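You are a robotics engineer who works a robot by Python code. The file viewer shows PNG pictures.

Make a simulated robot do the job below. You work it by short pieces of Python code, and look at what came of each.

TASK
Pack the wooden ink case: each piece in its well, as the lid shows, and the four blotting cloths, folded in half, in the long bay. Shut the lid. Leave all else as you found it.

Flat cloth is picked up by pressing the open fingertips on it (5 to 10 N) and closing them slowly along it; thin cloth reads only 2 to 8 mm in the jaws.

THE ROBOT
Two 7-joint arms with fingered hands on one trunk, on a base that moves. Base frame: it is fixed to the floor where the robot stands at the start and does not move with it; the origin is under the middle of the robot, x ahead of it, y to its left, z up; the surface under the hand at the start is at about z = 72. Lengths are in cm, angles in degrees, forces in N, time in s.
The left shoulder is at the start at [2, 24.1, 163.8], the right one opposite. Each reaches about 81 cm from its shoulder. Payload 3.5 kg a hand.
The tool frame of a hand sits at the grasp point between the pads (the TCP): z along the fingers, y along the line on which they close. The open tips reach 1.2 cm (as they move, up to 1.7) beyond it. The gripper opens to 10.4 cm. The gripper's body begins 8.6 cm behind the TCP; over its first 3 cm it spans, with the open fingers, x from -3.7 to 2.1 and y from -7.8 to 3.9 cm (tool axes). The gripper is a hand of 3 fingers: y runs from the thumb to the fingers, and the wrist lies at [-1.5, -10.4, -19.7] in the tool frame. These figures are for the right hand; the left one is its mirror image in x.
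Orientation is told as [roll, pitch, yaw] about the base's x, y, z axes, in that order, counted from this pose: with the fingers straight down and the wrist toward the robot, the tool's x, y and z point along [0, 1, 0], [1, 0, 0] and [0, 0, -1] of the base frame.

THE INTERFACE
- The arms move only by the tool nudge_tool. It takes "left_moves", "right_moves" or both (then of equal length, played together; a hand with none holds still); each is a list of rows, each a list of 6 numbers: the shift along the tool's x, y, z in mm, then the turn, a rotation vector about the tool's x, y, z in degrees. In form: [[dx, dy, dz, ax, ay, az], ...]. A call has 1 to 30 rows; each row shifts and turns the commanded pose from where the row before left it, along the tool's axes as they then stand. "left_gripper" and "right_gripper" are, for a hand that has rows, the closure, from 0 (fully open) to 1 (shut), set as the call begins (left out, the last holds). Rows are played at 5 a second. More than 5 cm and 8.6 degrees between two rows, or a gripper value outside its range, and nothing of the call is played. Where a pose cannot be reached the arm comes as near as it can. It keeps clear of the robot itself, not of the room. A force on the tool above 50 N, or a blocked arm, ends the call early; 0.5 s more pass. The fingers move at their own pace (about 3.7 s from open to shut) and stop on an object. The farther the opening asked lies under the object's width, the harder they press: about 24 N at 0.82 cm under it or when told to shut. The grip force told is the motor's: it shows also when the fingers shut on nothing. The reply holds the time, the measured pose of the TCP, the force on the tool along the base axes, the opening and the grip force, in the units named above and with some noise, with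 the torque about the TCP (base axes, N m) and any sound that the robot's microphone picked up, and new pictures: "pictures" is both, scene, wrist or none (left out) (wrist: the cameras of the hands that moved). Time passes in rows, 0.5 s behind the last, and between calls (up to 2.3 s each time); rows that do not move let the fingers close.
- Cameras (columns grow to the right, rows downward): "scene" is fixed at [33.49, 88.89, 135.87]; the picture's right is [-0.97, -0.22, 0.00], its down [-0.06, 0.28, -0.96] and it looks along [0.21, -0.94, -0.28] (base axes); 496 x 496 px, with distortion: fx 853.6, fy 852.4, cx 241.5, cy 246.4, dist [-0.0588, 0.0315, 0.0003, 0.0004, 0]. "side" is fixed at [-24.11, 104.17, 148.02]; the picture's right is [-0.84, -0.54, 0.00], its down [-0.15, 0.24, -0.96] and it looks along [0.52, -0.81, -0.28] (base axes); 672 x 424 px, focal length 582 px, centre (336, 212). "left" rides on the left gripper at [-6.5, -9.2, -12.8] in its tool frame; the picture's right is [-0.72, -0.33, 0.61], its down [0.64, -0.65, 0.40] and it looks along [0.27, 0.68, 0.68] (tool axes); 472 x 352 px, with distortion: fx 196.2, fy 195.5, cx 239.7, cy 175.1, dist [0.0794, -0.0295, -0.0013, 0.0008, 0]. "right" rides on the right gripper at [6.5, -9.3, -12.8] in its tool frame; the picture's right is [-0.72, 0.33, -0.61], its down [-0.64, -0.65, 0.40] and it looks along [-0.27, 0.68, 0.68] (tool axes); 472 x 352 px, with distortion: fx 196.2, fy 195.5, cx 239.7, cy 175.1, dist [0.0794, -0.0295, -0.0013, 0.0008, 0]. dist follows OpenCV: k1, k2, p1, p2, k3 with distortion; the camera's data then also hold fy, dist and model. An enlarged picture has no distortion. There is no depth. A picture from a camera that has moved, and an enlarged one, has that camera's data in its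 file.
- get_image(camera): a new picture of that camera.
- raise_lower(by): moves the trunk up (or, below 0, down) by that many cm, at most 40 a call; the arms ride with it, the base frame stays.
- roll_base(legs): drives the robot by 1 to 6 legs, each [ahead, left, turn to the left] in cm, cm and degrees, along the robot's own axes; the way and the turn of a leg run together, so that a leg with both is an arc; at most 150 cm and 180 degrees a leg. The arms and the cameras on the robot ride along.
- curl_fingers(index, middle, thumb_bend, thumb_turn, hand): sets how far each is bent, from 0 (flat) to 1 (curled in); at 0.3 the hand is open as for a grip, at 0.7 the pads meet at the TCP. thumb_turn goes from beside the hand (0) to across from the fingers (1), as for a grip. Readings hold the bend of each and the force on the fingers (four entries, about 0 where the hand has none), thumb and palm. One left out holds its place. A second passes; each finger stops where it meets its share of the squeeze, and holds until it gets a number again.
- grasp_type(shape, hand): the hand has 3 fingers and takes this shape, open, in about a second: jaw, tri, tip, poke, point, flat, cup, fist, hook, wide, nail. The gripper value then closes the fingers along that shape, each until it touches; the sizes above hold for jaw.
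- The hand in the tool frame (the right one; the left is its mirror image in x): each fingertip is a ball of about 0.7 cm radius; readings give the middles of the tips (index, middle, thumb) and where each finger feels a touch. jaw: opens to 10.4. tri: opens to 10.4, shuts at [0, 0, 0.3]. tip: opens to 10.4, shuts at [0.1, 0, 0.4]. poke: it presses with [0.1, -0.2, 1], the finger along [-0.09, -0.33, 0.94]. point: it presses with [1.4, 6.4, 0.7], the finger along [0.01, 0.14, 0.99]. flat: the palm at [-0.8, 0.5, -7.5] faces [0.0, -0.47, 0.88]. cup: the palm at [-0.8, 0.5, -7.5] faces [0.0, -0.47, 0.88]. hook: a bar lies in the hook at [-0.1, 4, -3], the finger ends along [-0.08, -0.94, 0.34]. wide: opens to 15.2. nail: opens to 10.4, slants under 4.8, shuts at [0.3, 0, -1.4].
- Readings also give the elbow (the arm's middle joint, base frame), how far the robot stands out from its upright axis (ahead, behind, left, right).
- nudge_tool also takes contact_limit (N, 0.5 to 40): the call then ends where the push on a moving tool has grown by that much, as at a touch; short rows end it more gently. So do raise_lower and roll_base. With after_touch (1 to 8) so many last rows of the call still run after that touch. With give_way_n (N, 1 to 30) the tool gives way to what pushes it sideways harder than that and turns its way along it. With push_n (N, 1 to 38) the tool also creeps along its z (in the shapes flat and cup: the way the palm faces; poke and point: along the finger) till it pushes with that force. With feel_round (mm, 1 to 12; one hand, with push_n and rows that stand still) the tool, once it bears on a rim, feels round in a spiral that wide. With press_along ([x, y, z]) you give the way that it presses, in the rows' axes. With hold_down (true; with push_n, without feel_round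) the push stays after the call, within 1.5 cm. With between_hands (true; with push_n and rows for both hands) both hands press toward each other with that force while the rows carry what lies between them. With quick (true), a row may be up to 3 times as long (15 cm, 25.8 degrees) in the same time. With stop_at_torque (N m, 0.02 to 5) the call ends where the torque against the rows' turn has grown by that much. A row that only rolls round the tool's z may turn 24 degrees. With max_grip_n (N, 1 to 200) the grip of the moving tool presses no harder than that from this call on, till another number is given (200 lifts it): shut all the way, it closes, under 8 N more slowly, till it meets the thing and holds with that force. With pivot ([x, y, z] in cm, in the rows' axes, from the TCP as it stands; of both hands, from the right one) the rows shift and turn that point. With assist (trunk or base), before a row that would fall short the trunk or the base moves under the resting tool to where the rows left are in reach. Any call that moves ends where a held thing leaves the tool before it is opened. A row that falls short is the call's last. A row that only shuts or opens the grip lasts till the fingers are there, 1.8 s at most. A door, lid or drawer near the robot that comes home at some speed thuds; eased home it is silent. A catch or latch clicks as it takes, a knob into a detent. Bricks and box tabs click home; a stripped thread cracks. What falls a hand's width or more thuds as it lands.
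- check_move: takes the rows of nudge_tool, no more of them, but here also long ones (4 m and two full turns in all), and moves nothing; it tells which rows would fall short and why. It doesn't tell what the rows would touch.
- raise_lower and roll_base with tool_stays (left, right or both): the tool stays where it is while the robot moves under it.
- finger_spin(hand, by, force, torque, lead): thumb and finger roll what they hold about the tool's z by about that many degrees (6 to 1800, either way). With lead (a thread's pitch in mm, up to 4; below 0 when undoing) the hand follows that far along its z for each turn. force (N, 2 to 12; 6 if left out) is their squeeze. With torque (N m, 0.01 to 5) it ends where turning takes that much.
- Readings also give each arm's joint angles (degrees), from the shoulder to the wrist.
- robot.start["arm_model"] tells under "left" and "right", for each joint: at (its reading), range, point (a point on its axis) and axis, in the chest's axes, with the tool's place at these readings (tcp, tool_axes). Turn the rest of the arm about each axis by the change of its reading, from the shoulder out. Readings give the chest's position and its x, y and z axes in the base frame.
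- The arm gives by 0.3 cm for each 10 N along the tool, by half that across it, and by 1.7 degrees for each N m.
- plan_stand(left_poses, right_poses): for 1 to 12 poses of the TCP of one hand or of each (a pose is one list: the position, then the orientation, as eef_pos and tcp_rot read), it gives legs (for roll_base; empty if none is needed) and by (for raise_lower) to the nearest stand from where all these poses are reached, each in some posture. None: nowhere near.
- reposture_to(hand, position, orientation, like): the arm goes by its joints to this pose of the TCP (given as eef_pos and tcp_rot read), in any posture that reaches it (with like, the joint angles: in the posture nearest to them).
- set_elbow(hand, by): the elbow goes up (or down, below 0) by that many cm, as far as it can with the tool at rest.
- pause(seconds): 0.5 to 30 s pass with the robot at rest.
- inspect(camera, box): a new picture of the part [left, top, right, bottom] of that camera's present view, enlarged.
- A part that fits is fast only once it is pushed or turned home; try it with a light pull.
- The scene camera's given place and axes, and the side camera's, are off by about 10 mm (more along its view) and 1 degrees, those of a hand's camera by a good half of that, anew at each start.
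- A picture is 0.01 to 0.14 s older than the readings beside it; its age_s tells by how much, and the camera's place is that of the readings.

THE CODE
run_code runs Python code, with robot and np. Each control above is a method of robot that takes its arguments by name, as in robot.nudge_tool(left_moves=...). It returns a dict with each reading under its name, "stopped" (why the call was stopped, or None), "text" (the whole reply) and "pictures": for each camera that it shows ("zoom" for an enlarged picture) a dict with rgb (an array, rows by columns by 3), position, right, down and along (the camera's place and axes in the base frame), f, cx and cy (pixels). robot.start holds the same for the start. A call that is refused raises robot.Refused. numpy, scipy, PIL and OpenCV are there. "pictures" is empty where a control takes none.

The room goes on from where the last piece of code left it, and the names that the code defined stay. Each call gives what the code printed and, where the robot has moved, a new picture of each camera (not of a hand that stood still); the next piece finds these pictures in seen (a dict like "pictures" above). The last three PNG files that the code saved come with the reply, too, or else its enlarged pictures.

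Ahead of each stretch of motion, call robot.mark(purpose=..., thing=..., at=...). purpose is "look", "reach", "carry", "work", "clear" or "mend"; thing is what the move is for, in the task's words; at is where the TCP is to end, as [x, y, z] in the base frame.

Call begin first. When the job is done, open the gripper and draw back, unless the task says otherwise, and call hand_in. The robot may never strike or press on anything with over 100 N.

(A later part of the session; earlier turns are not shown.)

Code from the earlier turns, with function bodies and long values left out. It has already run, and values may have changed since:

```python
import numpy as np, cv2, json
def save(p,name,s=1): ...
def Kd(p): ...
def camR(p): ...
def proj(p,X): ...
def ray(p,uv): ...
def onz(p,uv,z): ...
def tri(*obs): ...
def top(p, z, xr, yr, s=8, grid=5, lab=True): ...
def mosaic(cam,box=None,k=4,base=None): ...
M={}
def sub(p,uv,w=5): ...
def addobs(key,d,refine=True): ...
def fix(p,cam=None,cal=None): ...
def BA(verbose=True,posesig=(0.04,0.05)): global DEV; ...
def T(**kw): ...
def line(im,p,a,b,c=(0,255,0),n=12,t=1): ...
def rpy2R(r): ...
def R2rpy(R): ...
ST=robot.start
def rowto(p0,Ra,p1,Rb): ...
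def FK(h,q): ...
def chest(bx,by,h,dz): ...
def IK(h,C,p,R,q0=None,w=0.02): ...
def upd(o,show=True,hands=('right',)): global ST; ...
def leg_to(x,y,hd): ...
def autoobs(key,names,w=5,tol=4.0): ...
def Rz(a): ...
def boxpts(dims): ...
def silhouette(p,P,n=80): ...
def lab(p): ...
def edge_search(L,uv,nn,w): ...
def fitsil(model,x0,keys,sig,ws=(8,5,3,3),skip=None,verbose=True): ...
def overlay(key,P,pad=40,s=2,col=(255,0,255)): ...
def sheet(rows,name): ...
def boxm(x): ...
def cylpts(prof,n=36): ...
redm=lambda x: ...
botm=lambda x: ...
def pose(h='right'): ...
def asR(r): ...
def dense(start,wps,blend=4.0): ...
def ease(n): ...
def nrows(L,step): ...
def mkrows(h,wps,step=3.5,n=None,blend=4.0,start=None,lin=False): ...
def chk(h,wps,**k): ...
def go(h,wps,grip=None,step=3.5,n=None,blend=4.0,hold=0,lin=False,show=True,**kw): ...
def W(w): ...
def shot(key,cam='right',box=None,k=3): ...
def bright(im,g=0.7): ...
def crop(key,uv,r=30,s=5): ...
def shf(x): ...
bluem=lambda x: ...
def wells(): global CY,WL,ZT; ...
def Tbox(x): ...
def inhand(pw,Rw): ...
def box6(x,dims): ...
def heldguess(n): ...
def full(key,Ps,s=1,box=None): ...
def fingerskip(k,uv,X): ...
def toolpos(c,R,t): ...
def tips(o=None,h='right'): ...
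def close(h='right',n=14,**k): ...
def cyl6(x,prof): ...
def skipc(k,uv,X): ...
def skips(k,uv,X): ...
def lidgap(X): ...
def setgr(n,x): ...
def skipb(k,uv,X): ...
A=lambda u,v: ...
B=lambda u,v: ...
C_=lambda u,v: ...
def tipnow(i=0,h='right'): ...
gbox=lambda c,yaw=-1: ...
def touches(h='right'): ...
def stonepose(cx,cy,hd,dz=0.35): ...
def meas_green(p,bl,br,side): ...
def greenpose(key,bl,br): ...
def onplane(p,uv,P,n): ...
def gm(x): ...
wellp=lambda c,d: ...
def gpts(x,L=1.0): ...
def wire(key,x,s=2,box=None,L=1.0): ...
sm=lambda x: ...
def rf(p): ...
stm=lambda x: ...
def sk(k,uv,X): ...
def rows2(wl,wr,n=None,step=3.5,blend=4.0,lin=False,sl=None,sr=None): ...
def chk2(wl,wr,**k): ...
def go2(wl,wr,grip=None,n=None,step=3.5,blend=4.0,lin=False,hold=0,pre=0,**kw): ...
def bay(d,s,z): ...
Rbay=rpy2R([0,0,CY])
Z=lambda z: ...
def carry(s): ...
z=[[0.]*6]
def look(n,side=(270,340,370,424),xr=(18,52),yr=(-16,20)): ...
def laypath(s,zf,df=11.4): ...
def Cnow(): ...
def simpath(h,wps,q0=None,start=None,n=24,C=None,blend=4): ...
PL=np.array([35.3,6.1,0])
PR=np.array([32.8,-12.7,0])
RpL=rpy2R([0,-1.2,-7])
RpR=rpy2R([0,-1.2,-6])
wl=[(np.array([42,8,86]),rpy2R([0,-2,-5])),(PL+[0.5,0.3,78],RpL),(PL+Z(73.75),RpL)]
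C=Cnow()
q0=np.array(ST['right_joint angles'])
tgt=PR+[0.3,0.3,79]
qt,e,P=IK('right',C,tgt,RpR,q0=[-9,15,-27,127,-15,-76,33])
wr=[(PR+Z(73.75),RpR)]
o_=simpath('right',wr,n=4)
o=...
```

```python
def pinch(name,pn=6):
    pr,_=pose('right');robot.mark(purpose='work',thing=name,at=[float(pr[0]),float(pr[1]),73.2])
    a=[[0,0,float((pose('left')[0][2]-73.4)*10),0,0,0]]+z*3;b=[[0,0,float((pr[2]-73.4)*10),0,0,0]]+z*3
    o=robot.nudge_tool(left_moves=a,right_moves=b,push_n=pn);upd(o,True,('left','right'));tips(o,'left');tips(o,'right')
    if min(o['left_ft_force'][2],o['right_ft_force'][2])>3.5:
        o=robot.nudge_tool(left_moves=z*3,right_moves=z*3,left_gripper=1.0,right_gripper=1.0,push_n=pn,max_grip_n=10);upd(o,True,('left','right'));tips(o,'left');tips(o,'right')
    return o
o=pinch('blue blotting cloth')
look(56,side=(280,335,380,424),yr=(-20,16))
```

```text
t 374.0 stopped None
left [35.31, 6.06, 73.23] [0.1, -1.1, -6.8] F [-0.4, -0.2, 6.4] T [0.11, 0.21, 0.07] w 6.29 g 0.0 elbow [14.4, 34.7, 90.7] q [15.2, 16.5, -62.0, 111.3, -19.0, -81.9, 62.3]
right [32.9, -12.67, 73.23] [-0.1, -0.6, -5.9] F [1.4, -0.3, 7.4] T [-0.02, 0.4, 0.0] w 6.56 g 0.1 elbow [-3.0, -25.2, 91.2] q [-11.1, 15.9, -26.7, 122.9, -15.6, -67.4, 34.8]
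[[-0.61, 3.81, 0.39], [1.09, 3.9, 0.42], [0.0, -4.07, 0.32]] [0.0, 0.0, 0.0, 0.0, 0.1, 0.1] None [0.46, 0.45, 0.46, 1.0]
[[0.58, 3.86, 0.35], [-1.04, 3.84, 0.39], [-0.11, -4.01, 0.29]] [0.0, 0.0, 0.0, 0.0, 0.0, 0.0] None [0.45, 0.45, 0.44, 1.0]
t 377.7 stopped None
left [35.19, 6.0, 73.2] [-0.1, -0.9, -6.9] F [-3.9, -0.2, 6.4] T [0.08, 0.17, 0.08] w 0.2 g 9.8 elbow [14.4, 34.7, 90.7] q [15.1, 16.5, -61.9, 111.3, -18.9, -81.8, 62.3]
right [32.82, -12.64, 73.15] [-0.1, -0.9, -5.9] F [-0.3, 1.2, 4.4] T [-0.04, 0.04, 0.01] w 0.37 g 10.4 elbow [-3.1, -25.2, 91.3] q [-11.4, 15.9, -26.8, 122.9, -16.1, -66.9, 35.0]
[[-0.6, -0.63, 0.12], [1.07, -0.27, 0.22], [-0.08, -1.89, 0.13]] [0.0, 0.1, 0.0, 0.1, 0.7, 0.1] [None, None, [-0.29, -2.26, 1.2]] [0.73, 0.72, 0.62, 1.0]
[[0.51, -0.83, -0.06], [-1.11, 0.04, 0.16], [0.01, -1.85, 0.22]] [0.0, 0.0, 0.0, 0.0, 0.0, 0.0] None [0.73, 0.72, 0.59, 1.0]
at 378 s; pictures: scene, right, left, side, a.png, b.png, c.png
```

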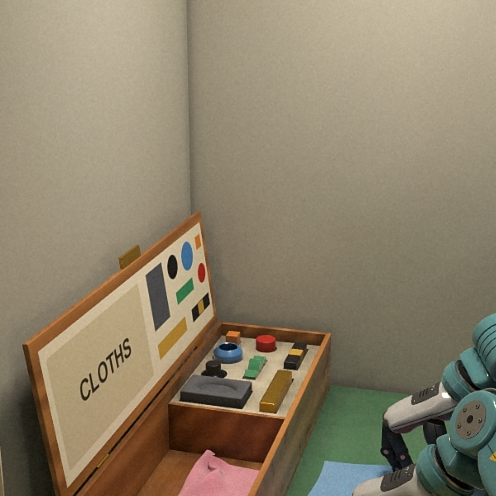

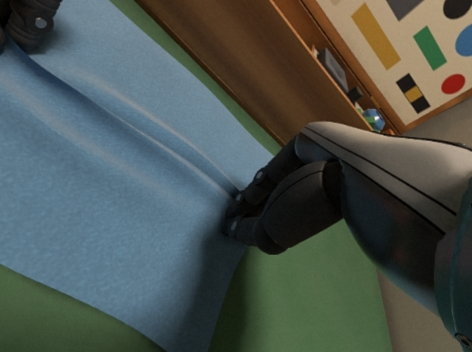

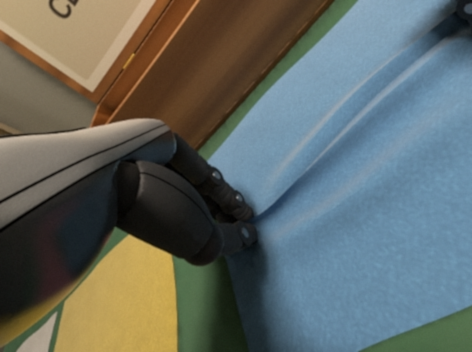

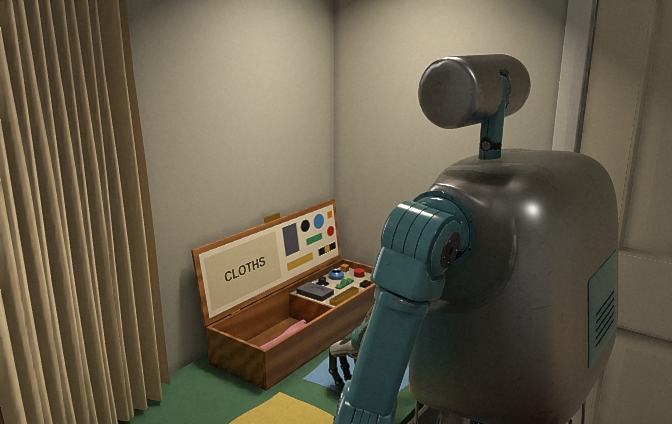

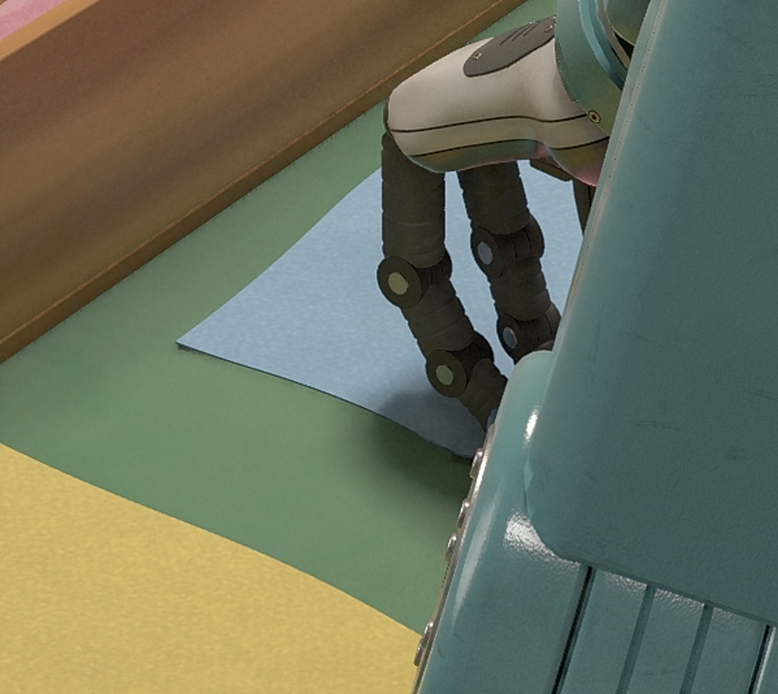

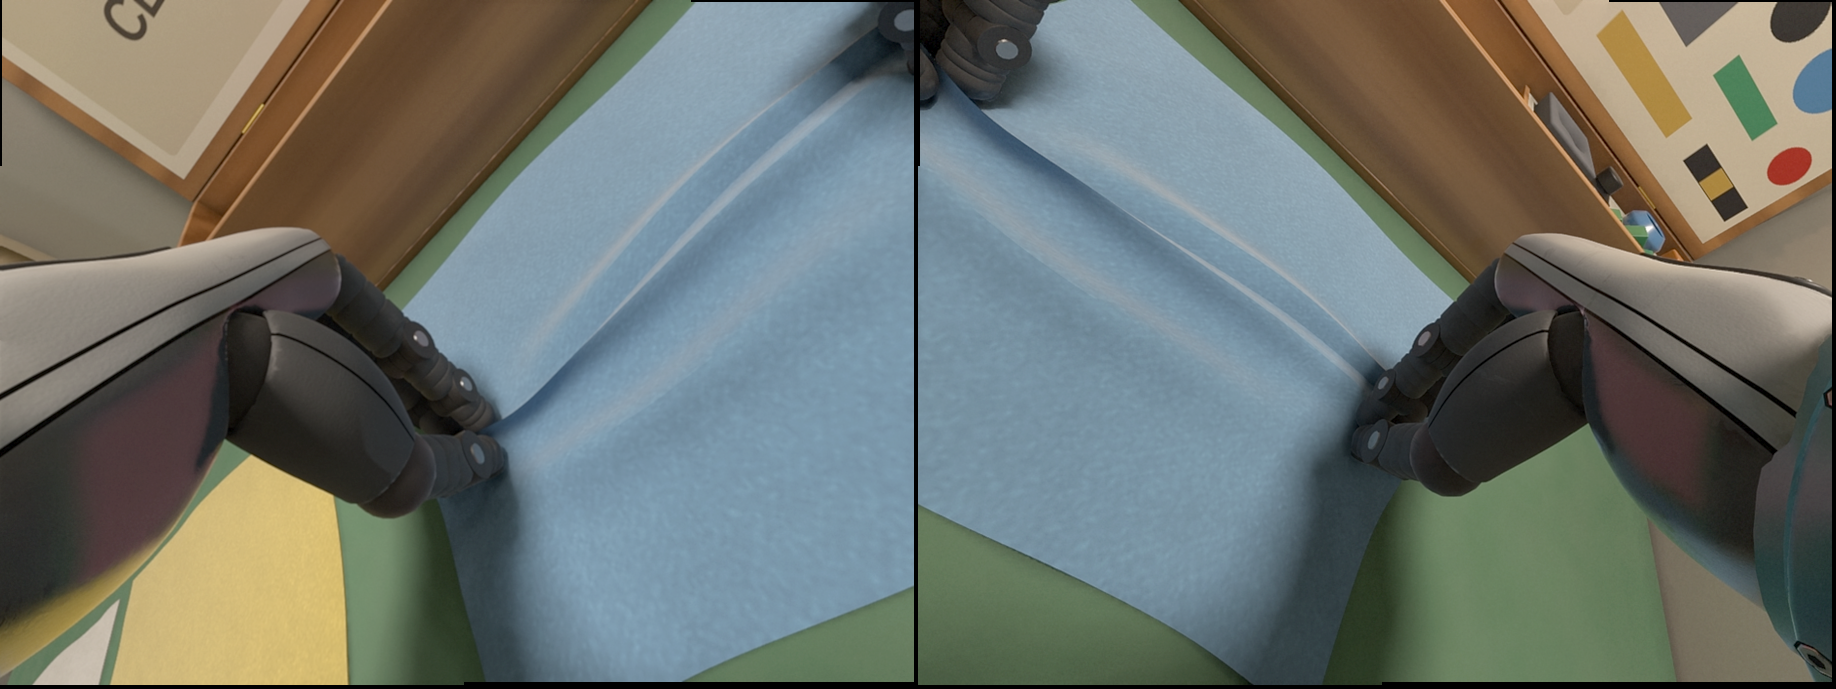

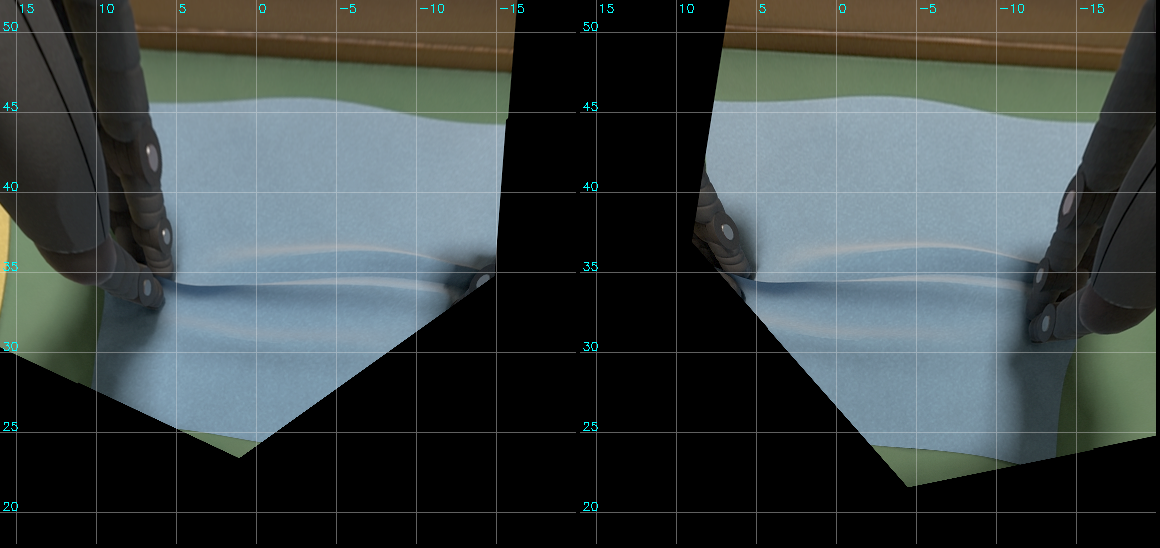

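```python
shot('r56z','right',[195,165,285,255],6);shot('l56z','left',[395,0,472,58],6);shot('c56z','scene',[350,430,450,496],6);shot('l56y','left',[205,175,295,255],6)
sheet([[bright(M['r56z']['rgb']),bright(M['l56z']['rgb'])],[bright(M['c56z']['rgb']),bright(M['l56y']['rgb'])]],'a.png')
```

```text
at 378 s; pictures: a.png
```

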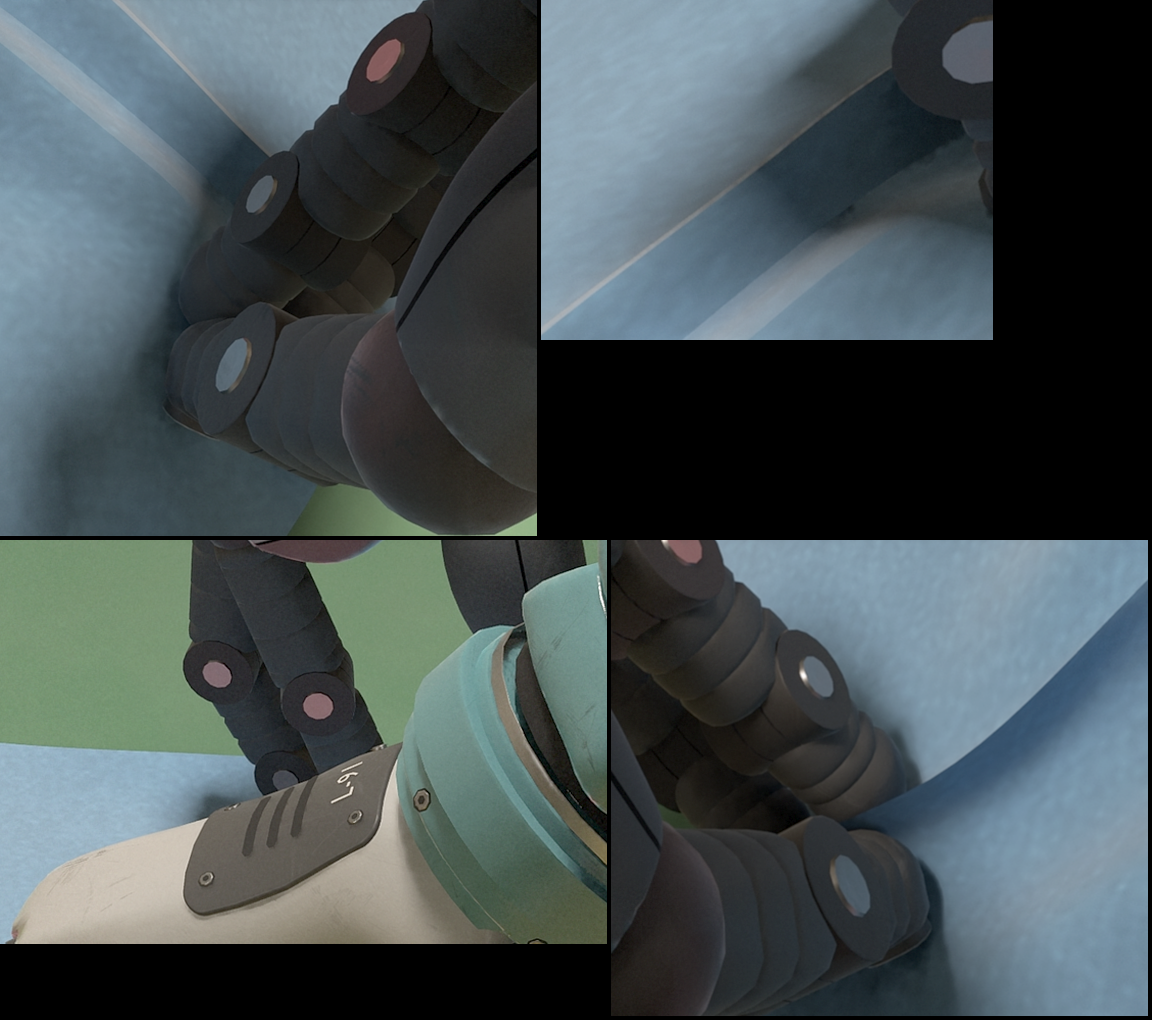

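```python
pl,Rl=pose('left');pr,Rr=pose('right')
robot.mark(purpose='carry',thing='blue blotting cloth',at=[float(pr[0]),float(pr[1]),75.8])
o=go2([(pl+Z(2.7),Rl)],[(pr+Z(2.7),Rr)],n=5);tips(o,'left');tips(o,'right')
look(57,side=(280,335,380,424),yr=(-20,16))
```

```text
t 379.2 stopped stopped in row 4 (right hand): the held thing left the tool; the commanded pose is now the measured one
left [35.29, 6.16, 75.37] [0.1, -1.2, -6.8] F [-0.1, -0.3, 0.0] T [0.01, -0.04, 0.03] w 0.03 g 10.2 elbow [14.6, 34.7, 90.7] q [15.4, 16.4, -61.2, 115.4, -18.4, -85.7, 60.3]
right [32.76, -12.72, 75.4] [-0.1, -0.9, -5.9] F [0.0, 0.4, -0.9] T [-0.06, -0.07, -0.05] w 0.03 g 4.4 elbow [-3.0, -25.3, 91.2] q [-11.2, 15.9, -26.5, 127.4, -15.2, -71.4, 33.4]
[[-0.64, -0.36, 0.19], [1.01, -0.38, 0.13], [0.02, -1.66, 0.17]] [0.1, 0.1, 0.0, 0.0, 0.0, 0.0] None [0.72, 0.73, 0.62, 1.0]
[[0.45, -0.61, 0.14], [-1.08, -0.18, 0.2], [-0.07, -1.4, 0.19]] [0.0, 0.1, 0.0, 0.0, 0.0, 0.0] None [0.72, 0.73, 0.63, 1.0]
at 380 s; pictures: scene, right, left, side, a.png, b.png, c.png
```

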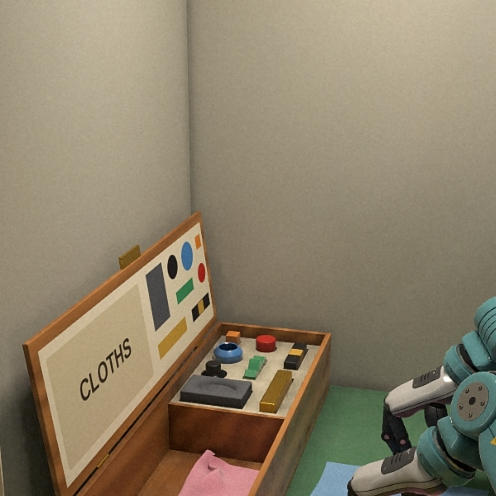

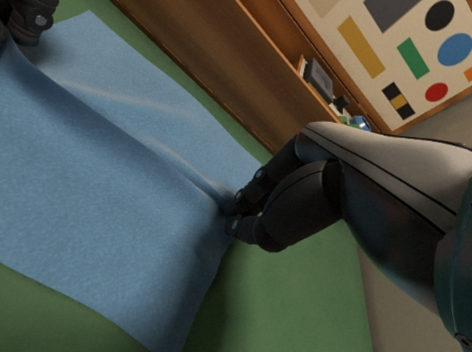

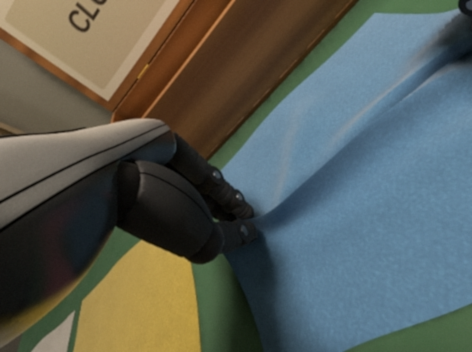

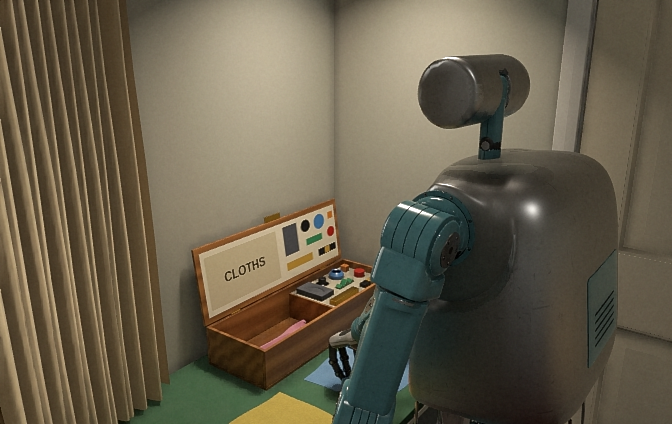

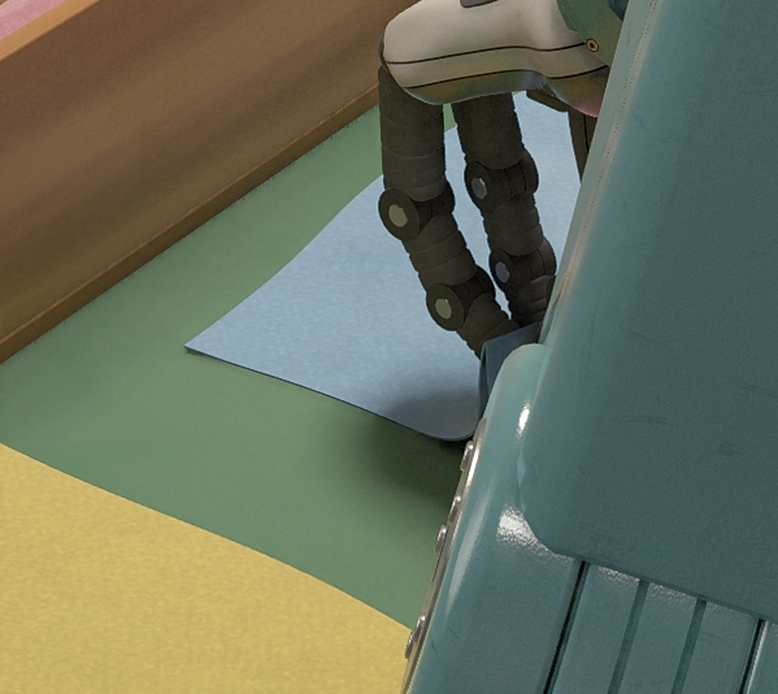

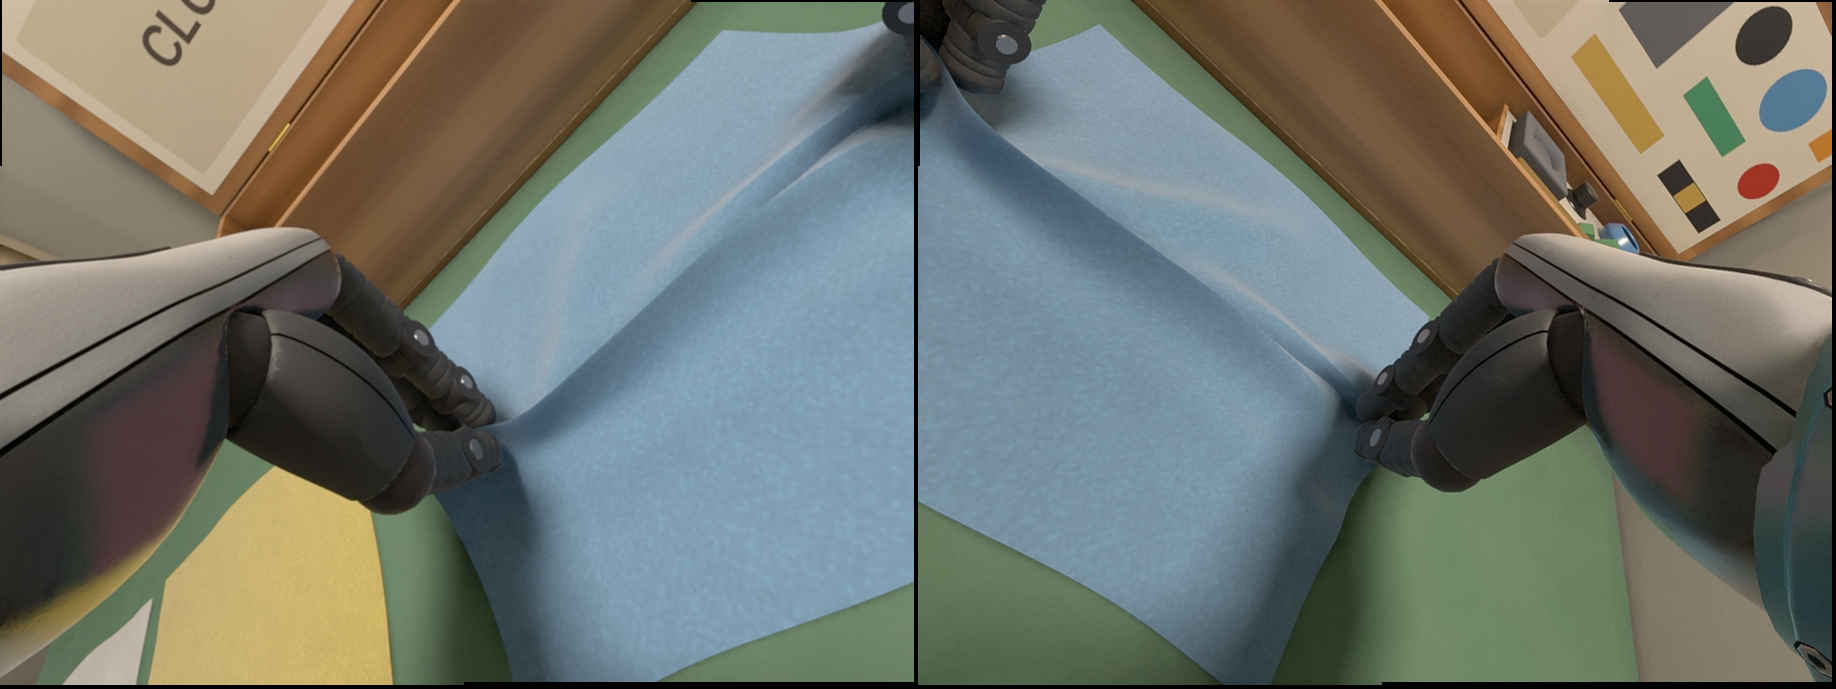

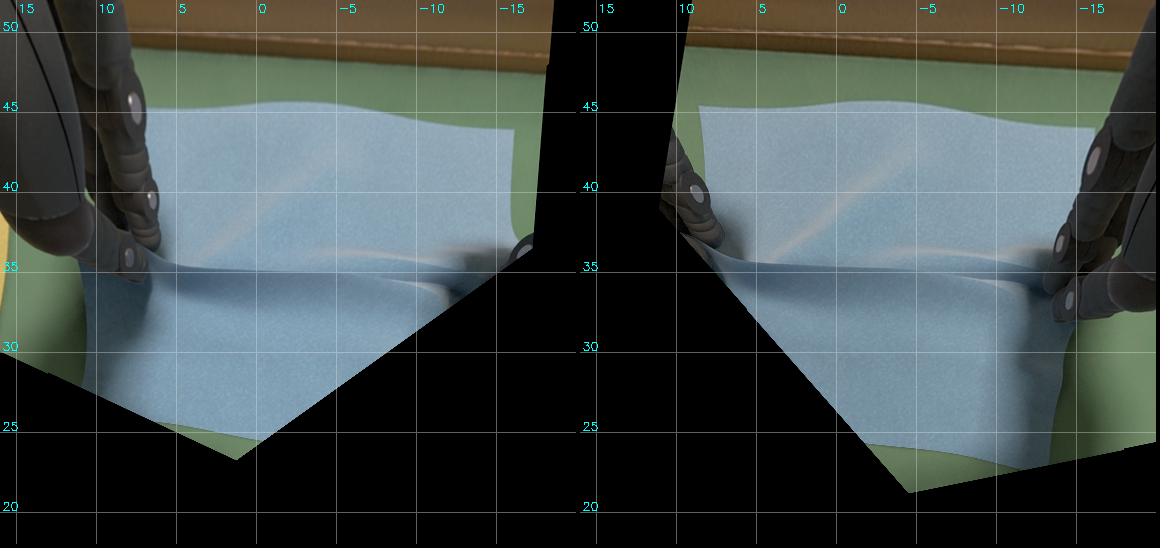

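```python
shot('r57z','right',[185,160,285,260],6);shot('l57z','left',[385,0,472,80],6);shot('c57z','scene',[350,430,450,496],6)
sheet([[bright(M['r57z']['rgb']),bright(M['l57z']['rgb'])],[bright(M['c57z']['rgb'])]],'a.png')
print(M['r57z']['rgb'].shape,M['l57z']['rgb'].shape)
print(robot.check_move(right_moves=z)['text'])
```

```text
(596, 596, 3) (466, 508, 3)
every row is in reach
right fingertips at the last pose, as now bent (base frame): [[32.4, -12.1, 75.2], [32.8, -13.8, 75.1], [31.2, -12.7, 75.2]]
at 380 s; pictures: scene, side, a.png
```

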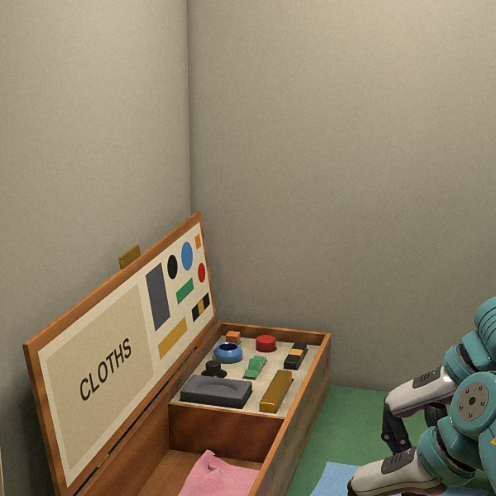

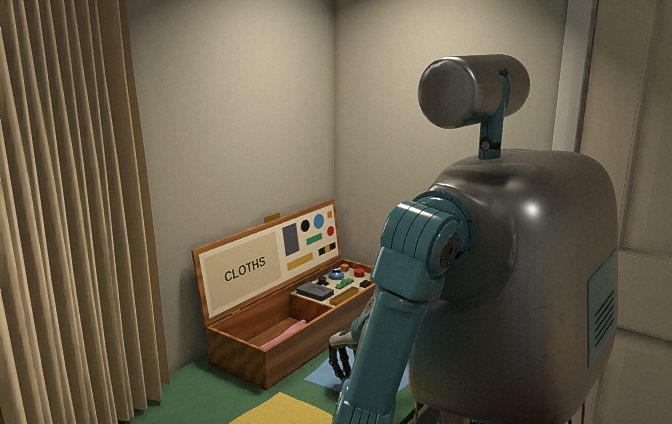

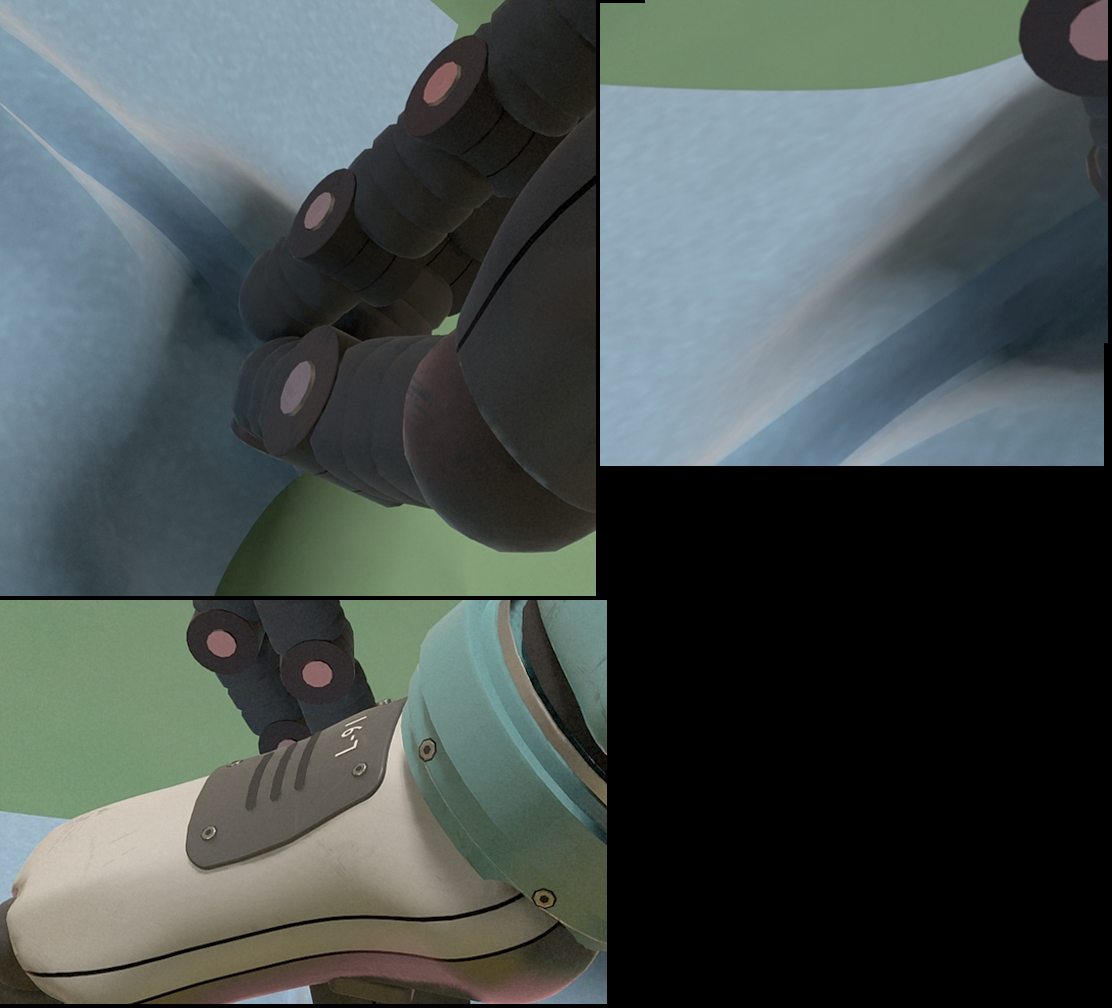

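```python
robot.mark(purpose='mend',thing='blue blotting cloth',at=[33.2,-12.7,73.3])
R4=rpy2R([0,-0.4,-6]);pr,Rr=pose('right')
rows=z*5+mkrows('right',[(np.array([33.2,-12.7,73.75]),R4)],n=4)
o=robot.nudge_tool(right_moves=rows,right_gripper=W(4.4));upd(o,True,('left','right'));tips()
shot('r58z','right',[175,150,295,270],5);shot('l58z','left',[385,0,472,80],6)
sheet([[bright(M['r58z']['rgb']),bright(M['l58z']['rgb'])]],'a.png')
```

```text
t 382.6 stopped None
left [35.29, 6.15, 75.35] [0.1, -1.2, -6.8] F [-0.2, 0.2, -0.6] T [-0.06, -0.07, 0.0] w 0.03 g 9.4 elbow [14.6, 34.7, 90.7] q [15.4, 16.4, -61.2, 115.4, -18.4, -85.7, 60.3]
right [33.27, -12.71, 73.77] [0.0, -0.5, -6.0] F [0.2, -0.1, 0.0] T [-0.02, 0.01, 0.0] w 4.39 g 0.0 elbow [-2.6, -25.1, 91.1] q [-10.4, 15.5, -26.4, 123.6, -14.8, -68.8, 33.9]
[[0.57, 2.9, 0.37], [-1.17, 2.9, 0.4], [0.02, -2.96, 0.31]] [0.0, 0.1, 0.0, 0.0, 0.0, 0.0] None [0.53, 0.53, 0.54, 1.0]
at 383 s; pictures: scene, right, side, a.png
```

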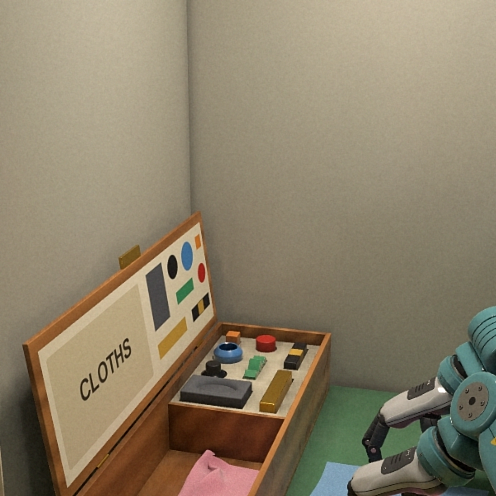

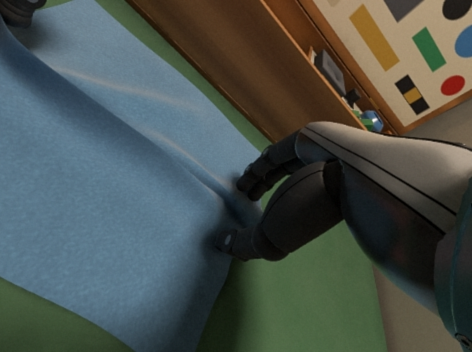

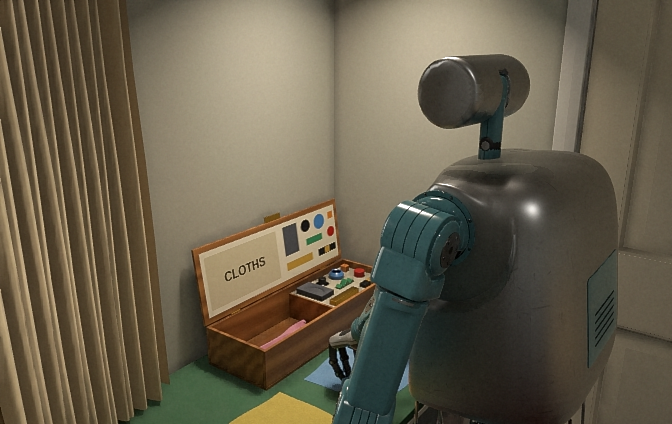

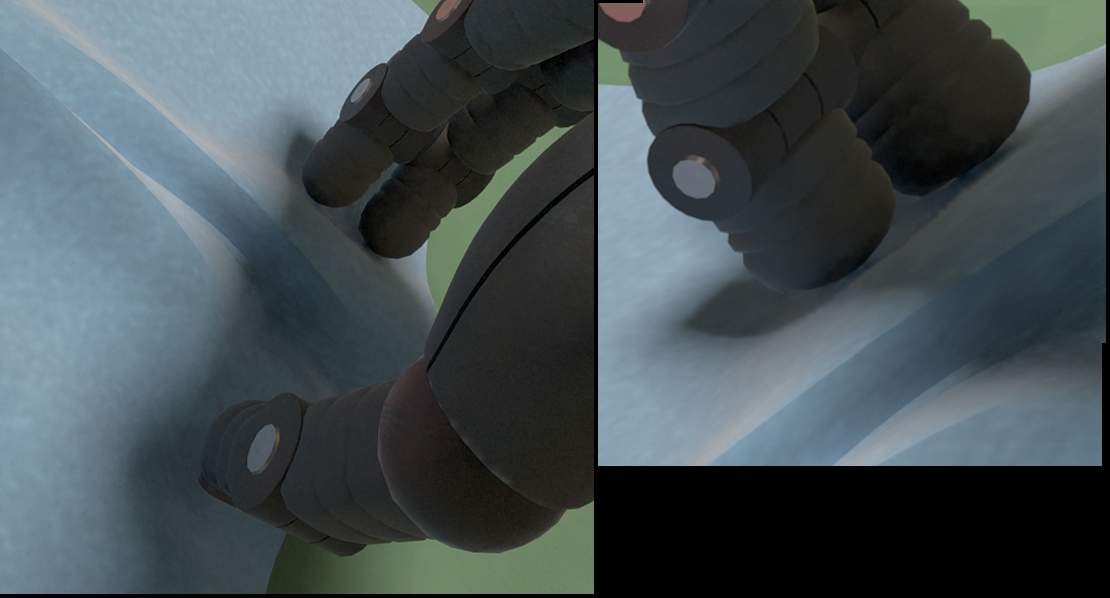

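```python
o=robot.nudge_tool(right_moves=[[0,3.0,4,0,0,0]]+z*3,push_n=5);upd(o);tips()
o=robot.nudge_tool(right_moves=z*2,right_gripper=1.0,push_n=5,max_grip_n=10);upd(o,True,('left','right'));tips()
shot('r59z','right',[175,150,295,270],5);shot('l59z','left',[385,0,472,80],6)
sheet([[bright(M['r59z']['rgb']),bright(M['l59z']['rgb'])]],'a.png')
```

```text
t 383.6 stopped None
right [33.54, -12.7, 73.2] [0.1, -0.3, -6.0] F [-1.5, -0.1, 5.0] T [-0.04, 0.11, -0.03] w 4.52 g 0.1 elbow [-2.4, -25.0, 91.0] q [-9.9, 15.3, -26.3, 122.1, -14.6, -67.9, 34.0]
[[0.57, 2.9, 0.37], [-1.17, 2.9, 0.4], [0.0, -3.11, 0.3]] [0.0, 0.0, 0.0, 0.1, 0.0, 0.0] None [0.53, 0.53, 0.52, 1.0]
t 386.7 stopped None
left [35.27, 6.15, 75.37] [0.1, -1.2, -6.8] F [-0.1, 0.1, -0.3] T [-0.06, -0.05, -0.01] w 0.03 g 9.6 elbow [14.6, 34.7, 90.7] q [15.4, 16.4, -61.2, 115.4, -18.4, -85.7, 60.3]
right [33.52, -12.72, 73.18] [0.1, -0.5, -6.0] F [-1.3, 0.5, 4.6] T [-0.08, 0.07, -0.04] w 0.03 g 10.1 elbow [-2.5, -25.0, 91.1] q [-10.1, 15.4, -26.2, 122.1, -14.7, -67.6, 34.1]
[[0.61, -0.4, 0.15], [-1.15, -0.25, 0.29], [0.03, -1.8, 0.22]] [0.0, 0.1, 0.0, 0.0, 0.0, 0.0] None [0.72, 0.73, 0.62, 1.0]
at 387 s; pictures: scene, right, side, a.png
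```

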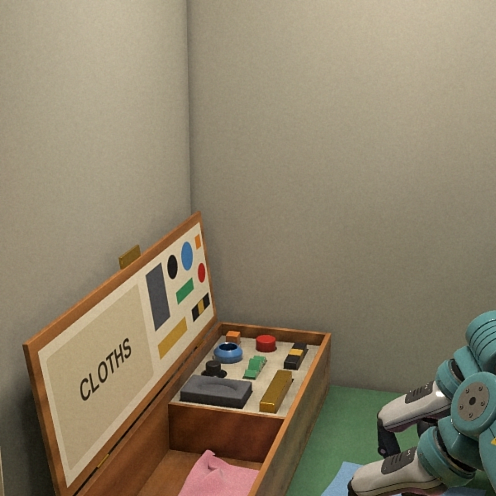

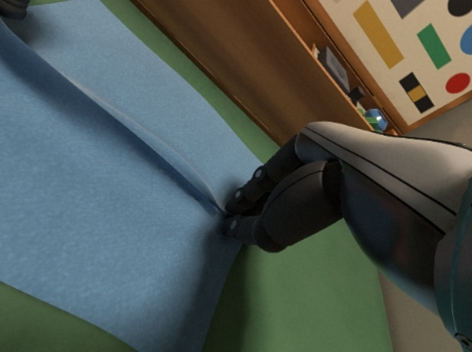

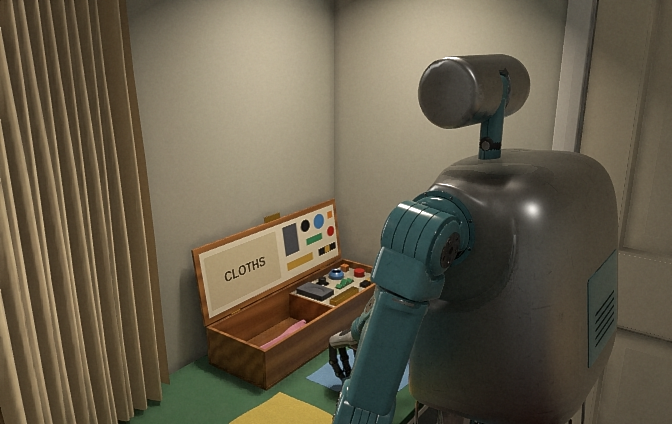

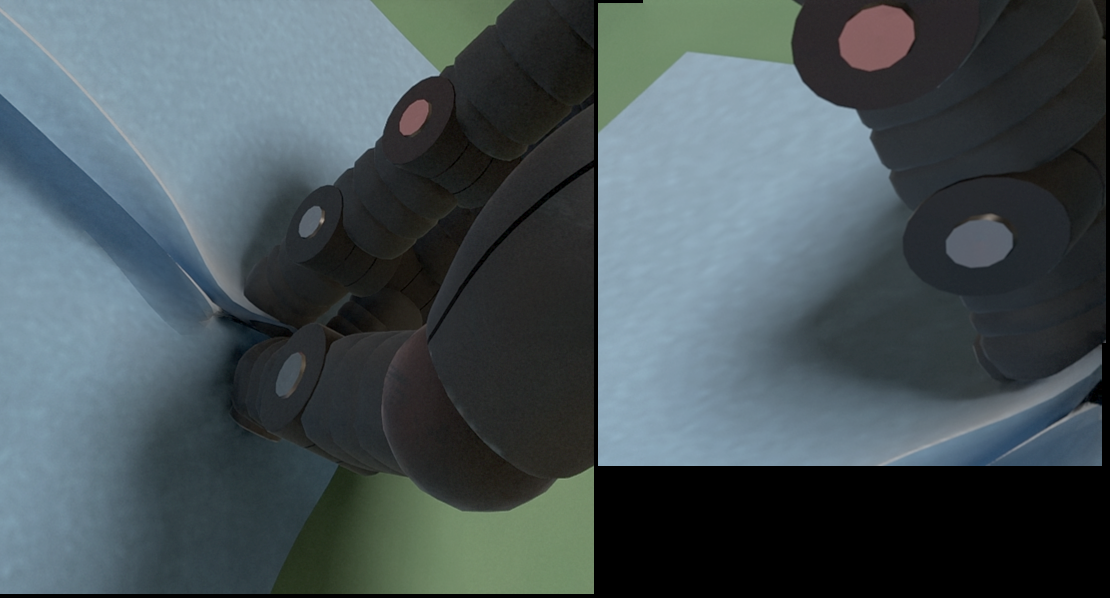

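```python
pl,Rl=pose('left');pr,Rr=pose('right')
hs=np.linalg.norm((pl-pr)[:2])/2;print(hs)
cL=bay(-11.0,hs-0.4,86.0);cR=bay(-11.0,-hs-0.4,86.0)
robot.mark(purpose='carry',thing='blue blotting cloth',at=[float(v) for v in cR])
mL=np.array([*pl[:2],80.0])+[0.5,0.6,0];mR=np.array([*pr[:2],80.0])+[0.5,0.6,0]
# same share of the way for both hands, row by row, so the span between them stays
def both(ptsL,ptsR,n,blend=3):
    fL,_=dense(pose('left'),ptsL,blend);fR,_=dense(pose('right'),ptsR,blend);us=ease(n)
    return max(abs(np.linalg.norm(fL(u)[0]-fR(u)[0])-2*hs) for u in us)
print(both([(mL,Rl),(cL,Rbay)],[(mR,Rr),(cR,Rbay)],13))
o=go2([(mL,Rl),(cL,Rbay)],[(mR,Rr),(cR,Rbay)],n=13,blend=3);tips(o,'left');tips(o,'right')
def lookhang(n):
    shot('s%dz'%n,'side',[255,290,385,424],5);shot('right%d'%n,'right',None,2);shot('left%d'%n,'left',None,2);shot('scene%d'%n,'scene',[280,380,496,496],3)
    sheet([[bright(M['s%dz'%n]['rgb']),bright(M['scene%d'%n]['rgb'])]],'a.png');sheet([[bright(M['left%d'%n]['rgb']),bright(M['right%d'%n]['rgb'])]],'b.png')
lookhang(60)
```

```text
9.475486794882888
0.4785349337087119
t 390.3 stopped None
left [39.34, 11.57, 86.02] [0.2, 0.0, -3.5] F [-0.2, -0.4, -0.8] T [0.0, -0.09, 0.03] w 0.03 g 10.5 elbow [18.7, 35.8, 92.1] q [22.6, 18.5, -47.9, 131.4, -5.4, -104.0, 50.1]
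right [38.18, -7.41, 85.8] [-0.3, -0.2, -3.8] F [-0.4, 0.3, -0.2] T [-0.03, -0.08, 0.0] w 0.0 g 9.8 elbow [9.9, -23.8, 90.5] q [14.3, 11.8, -38.1, 131.3, -9.8, -99.8, 35.7]
[[-0.64, -0.36, 0.19], [1.01, -0.38, 0.13], [0.02, -1.66, 0.17]] [0.0, 0.1, 0.0, 0.1, 0.1, 0.0] None [0.72, 0.73, 0.62, 1.0]
[[0.67, -0.32, 0.18], [-1.15, -0.25, 0.29], [0.08, -1.69, 0.27]] [0.0, 0.0, 0.1, 0.0, 0.0, 0.0] None [0.72, 0.72, 0.62, 1.0]
at 394 s; pictures: scene, right, left, side, a.png, b.png
```

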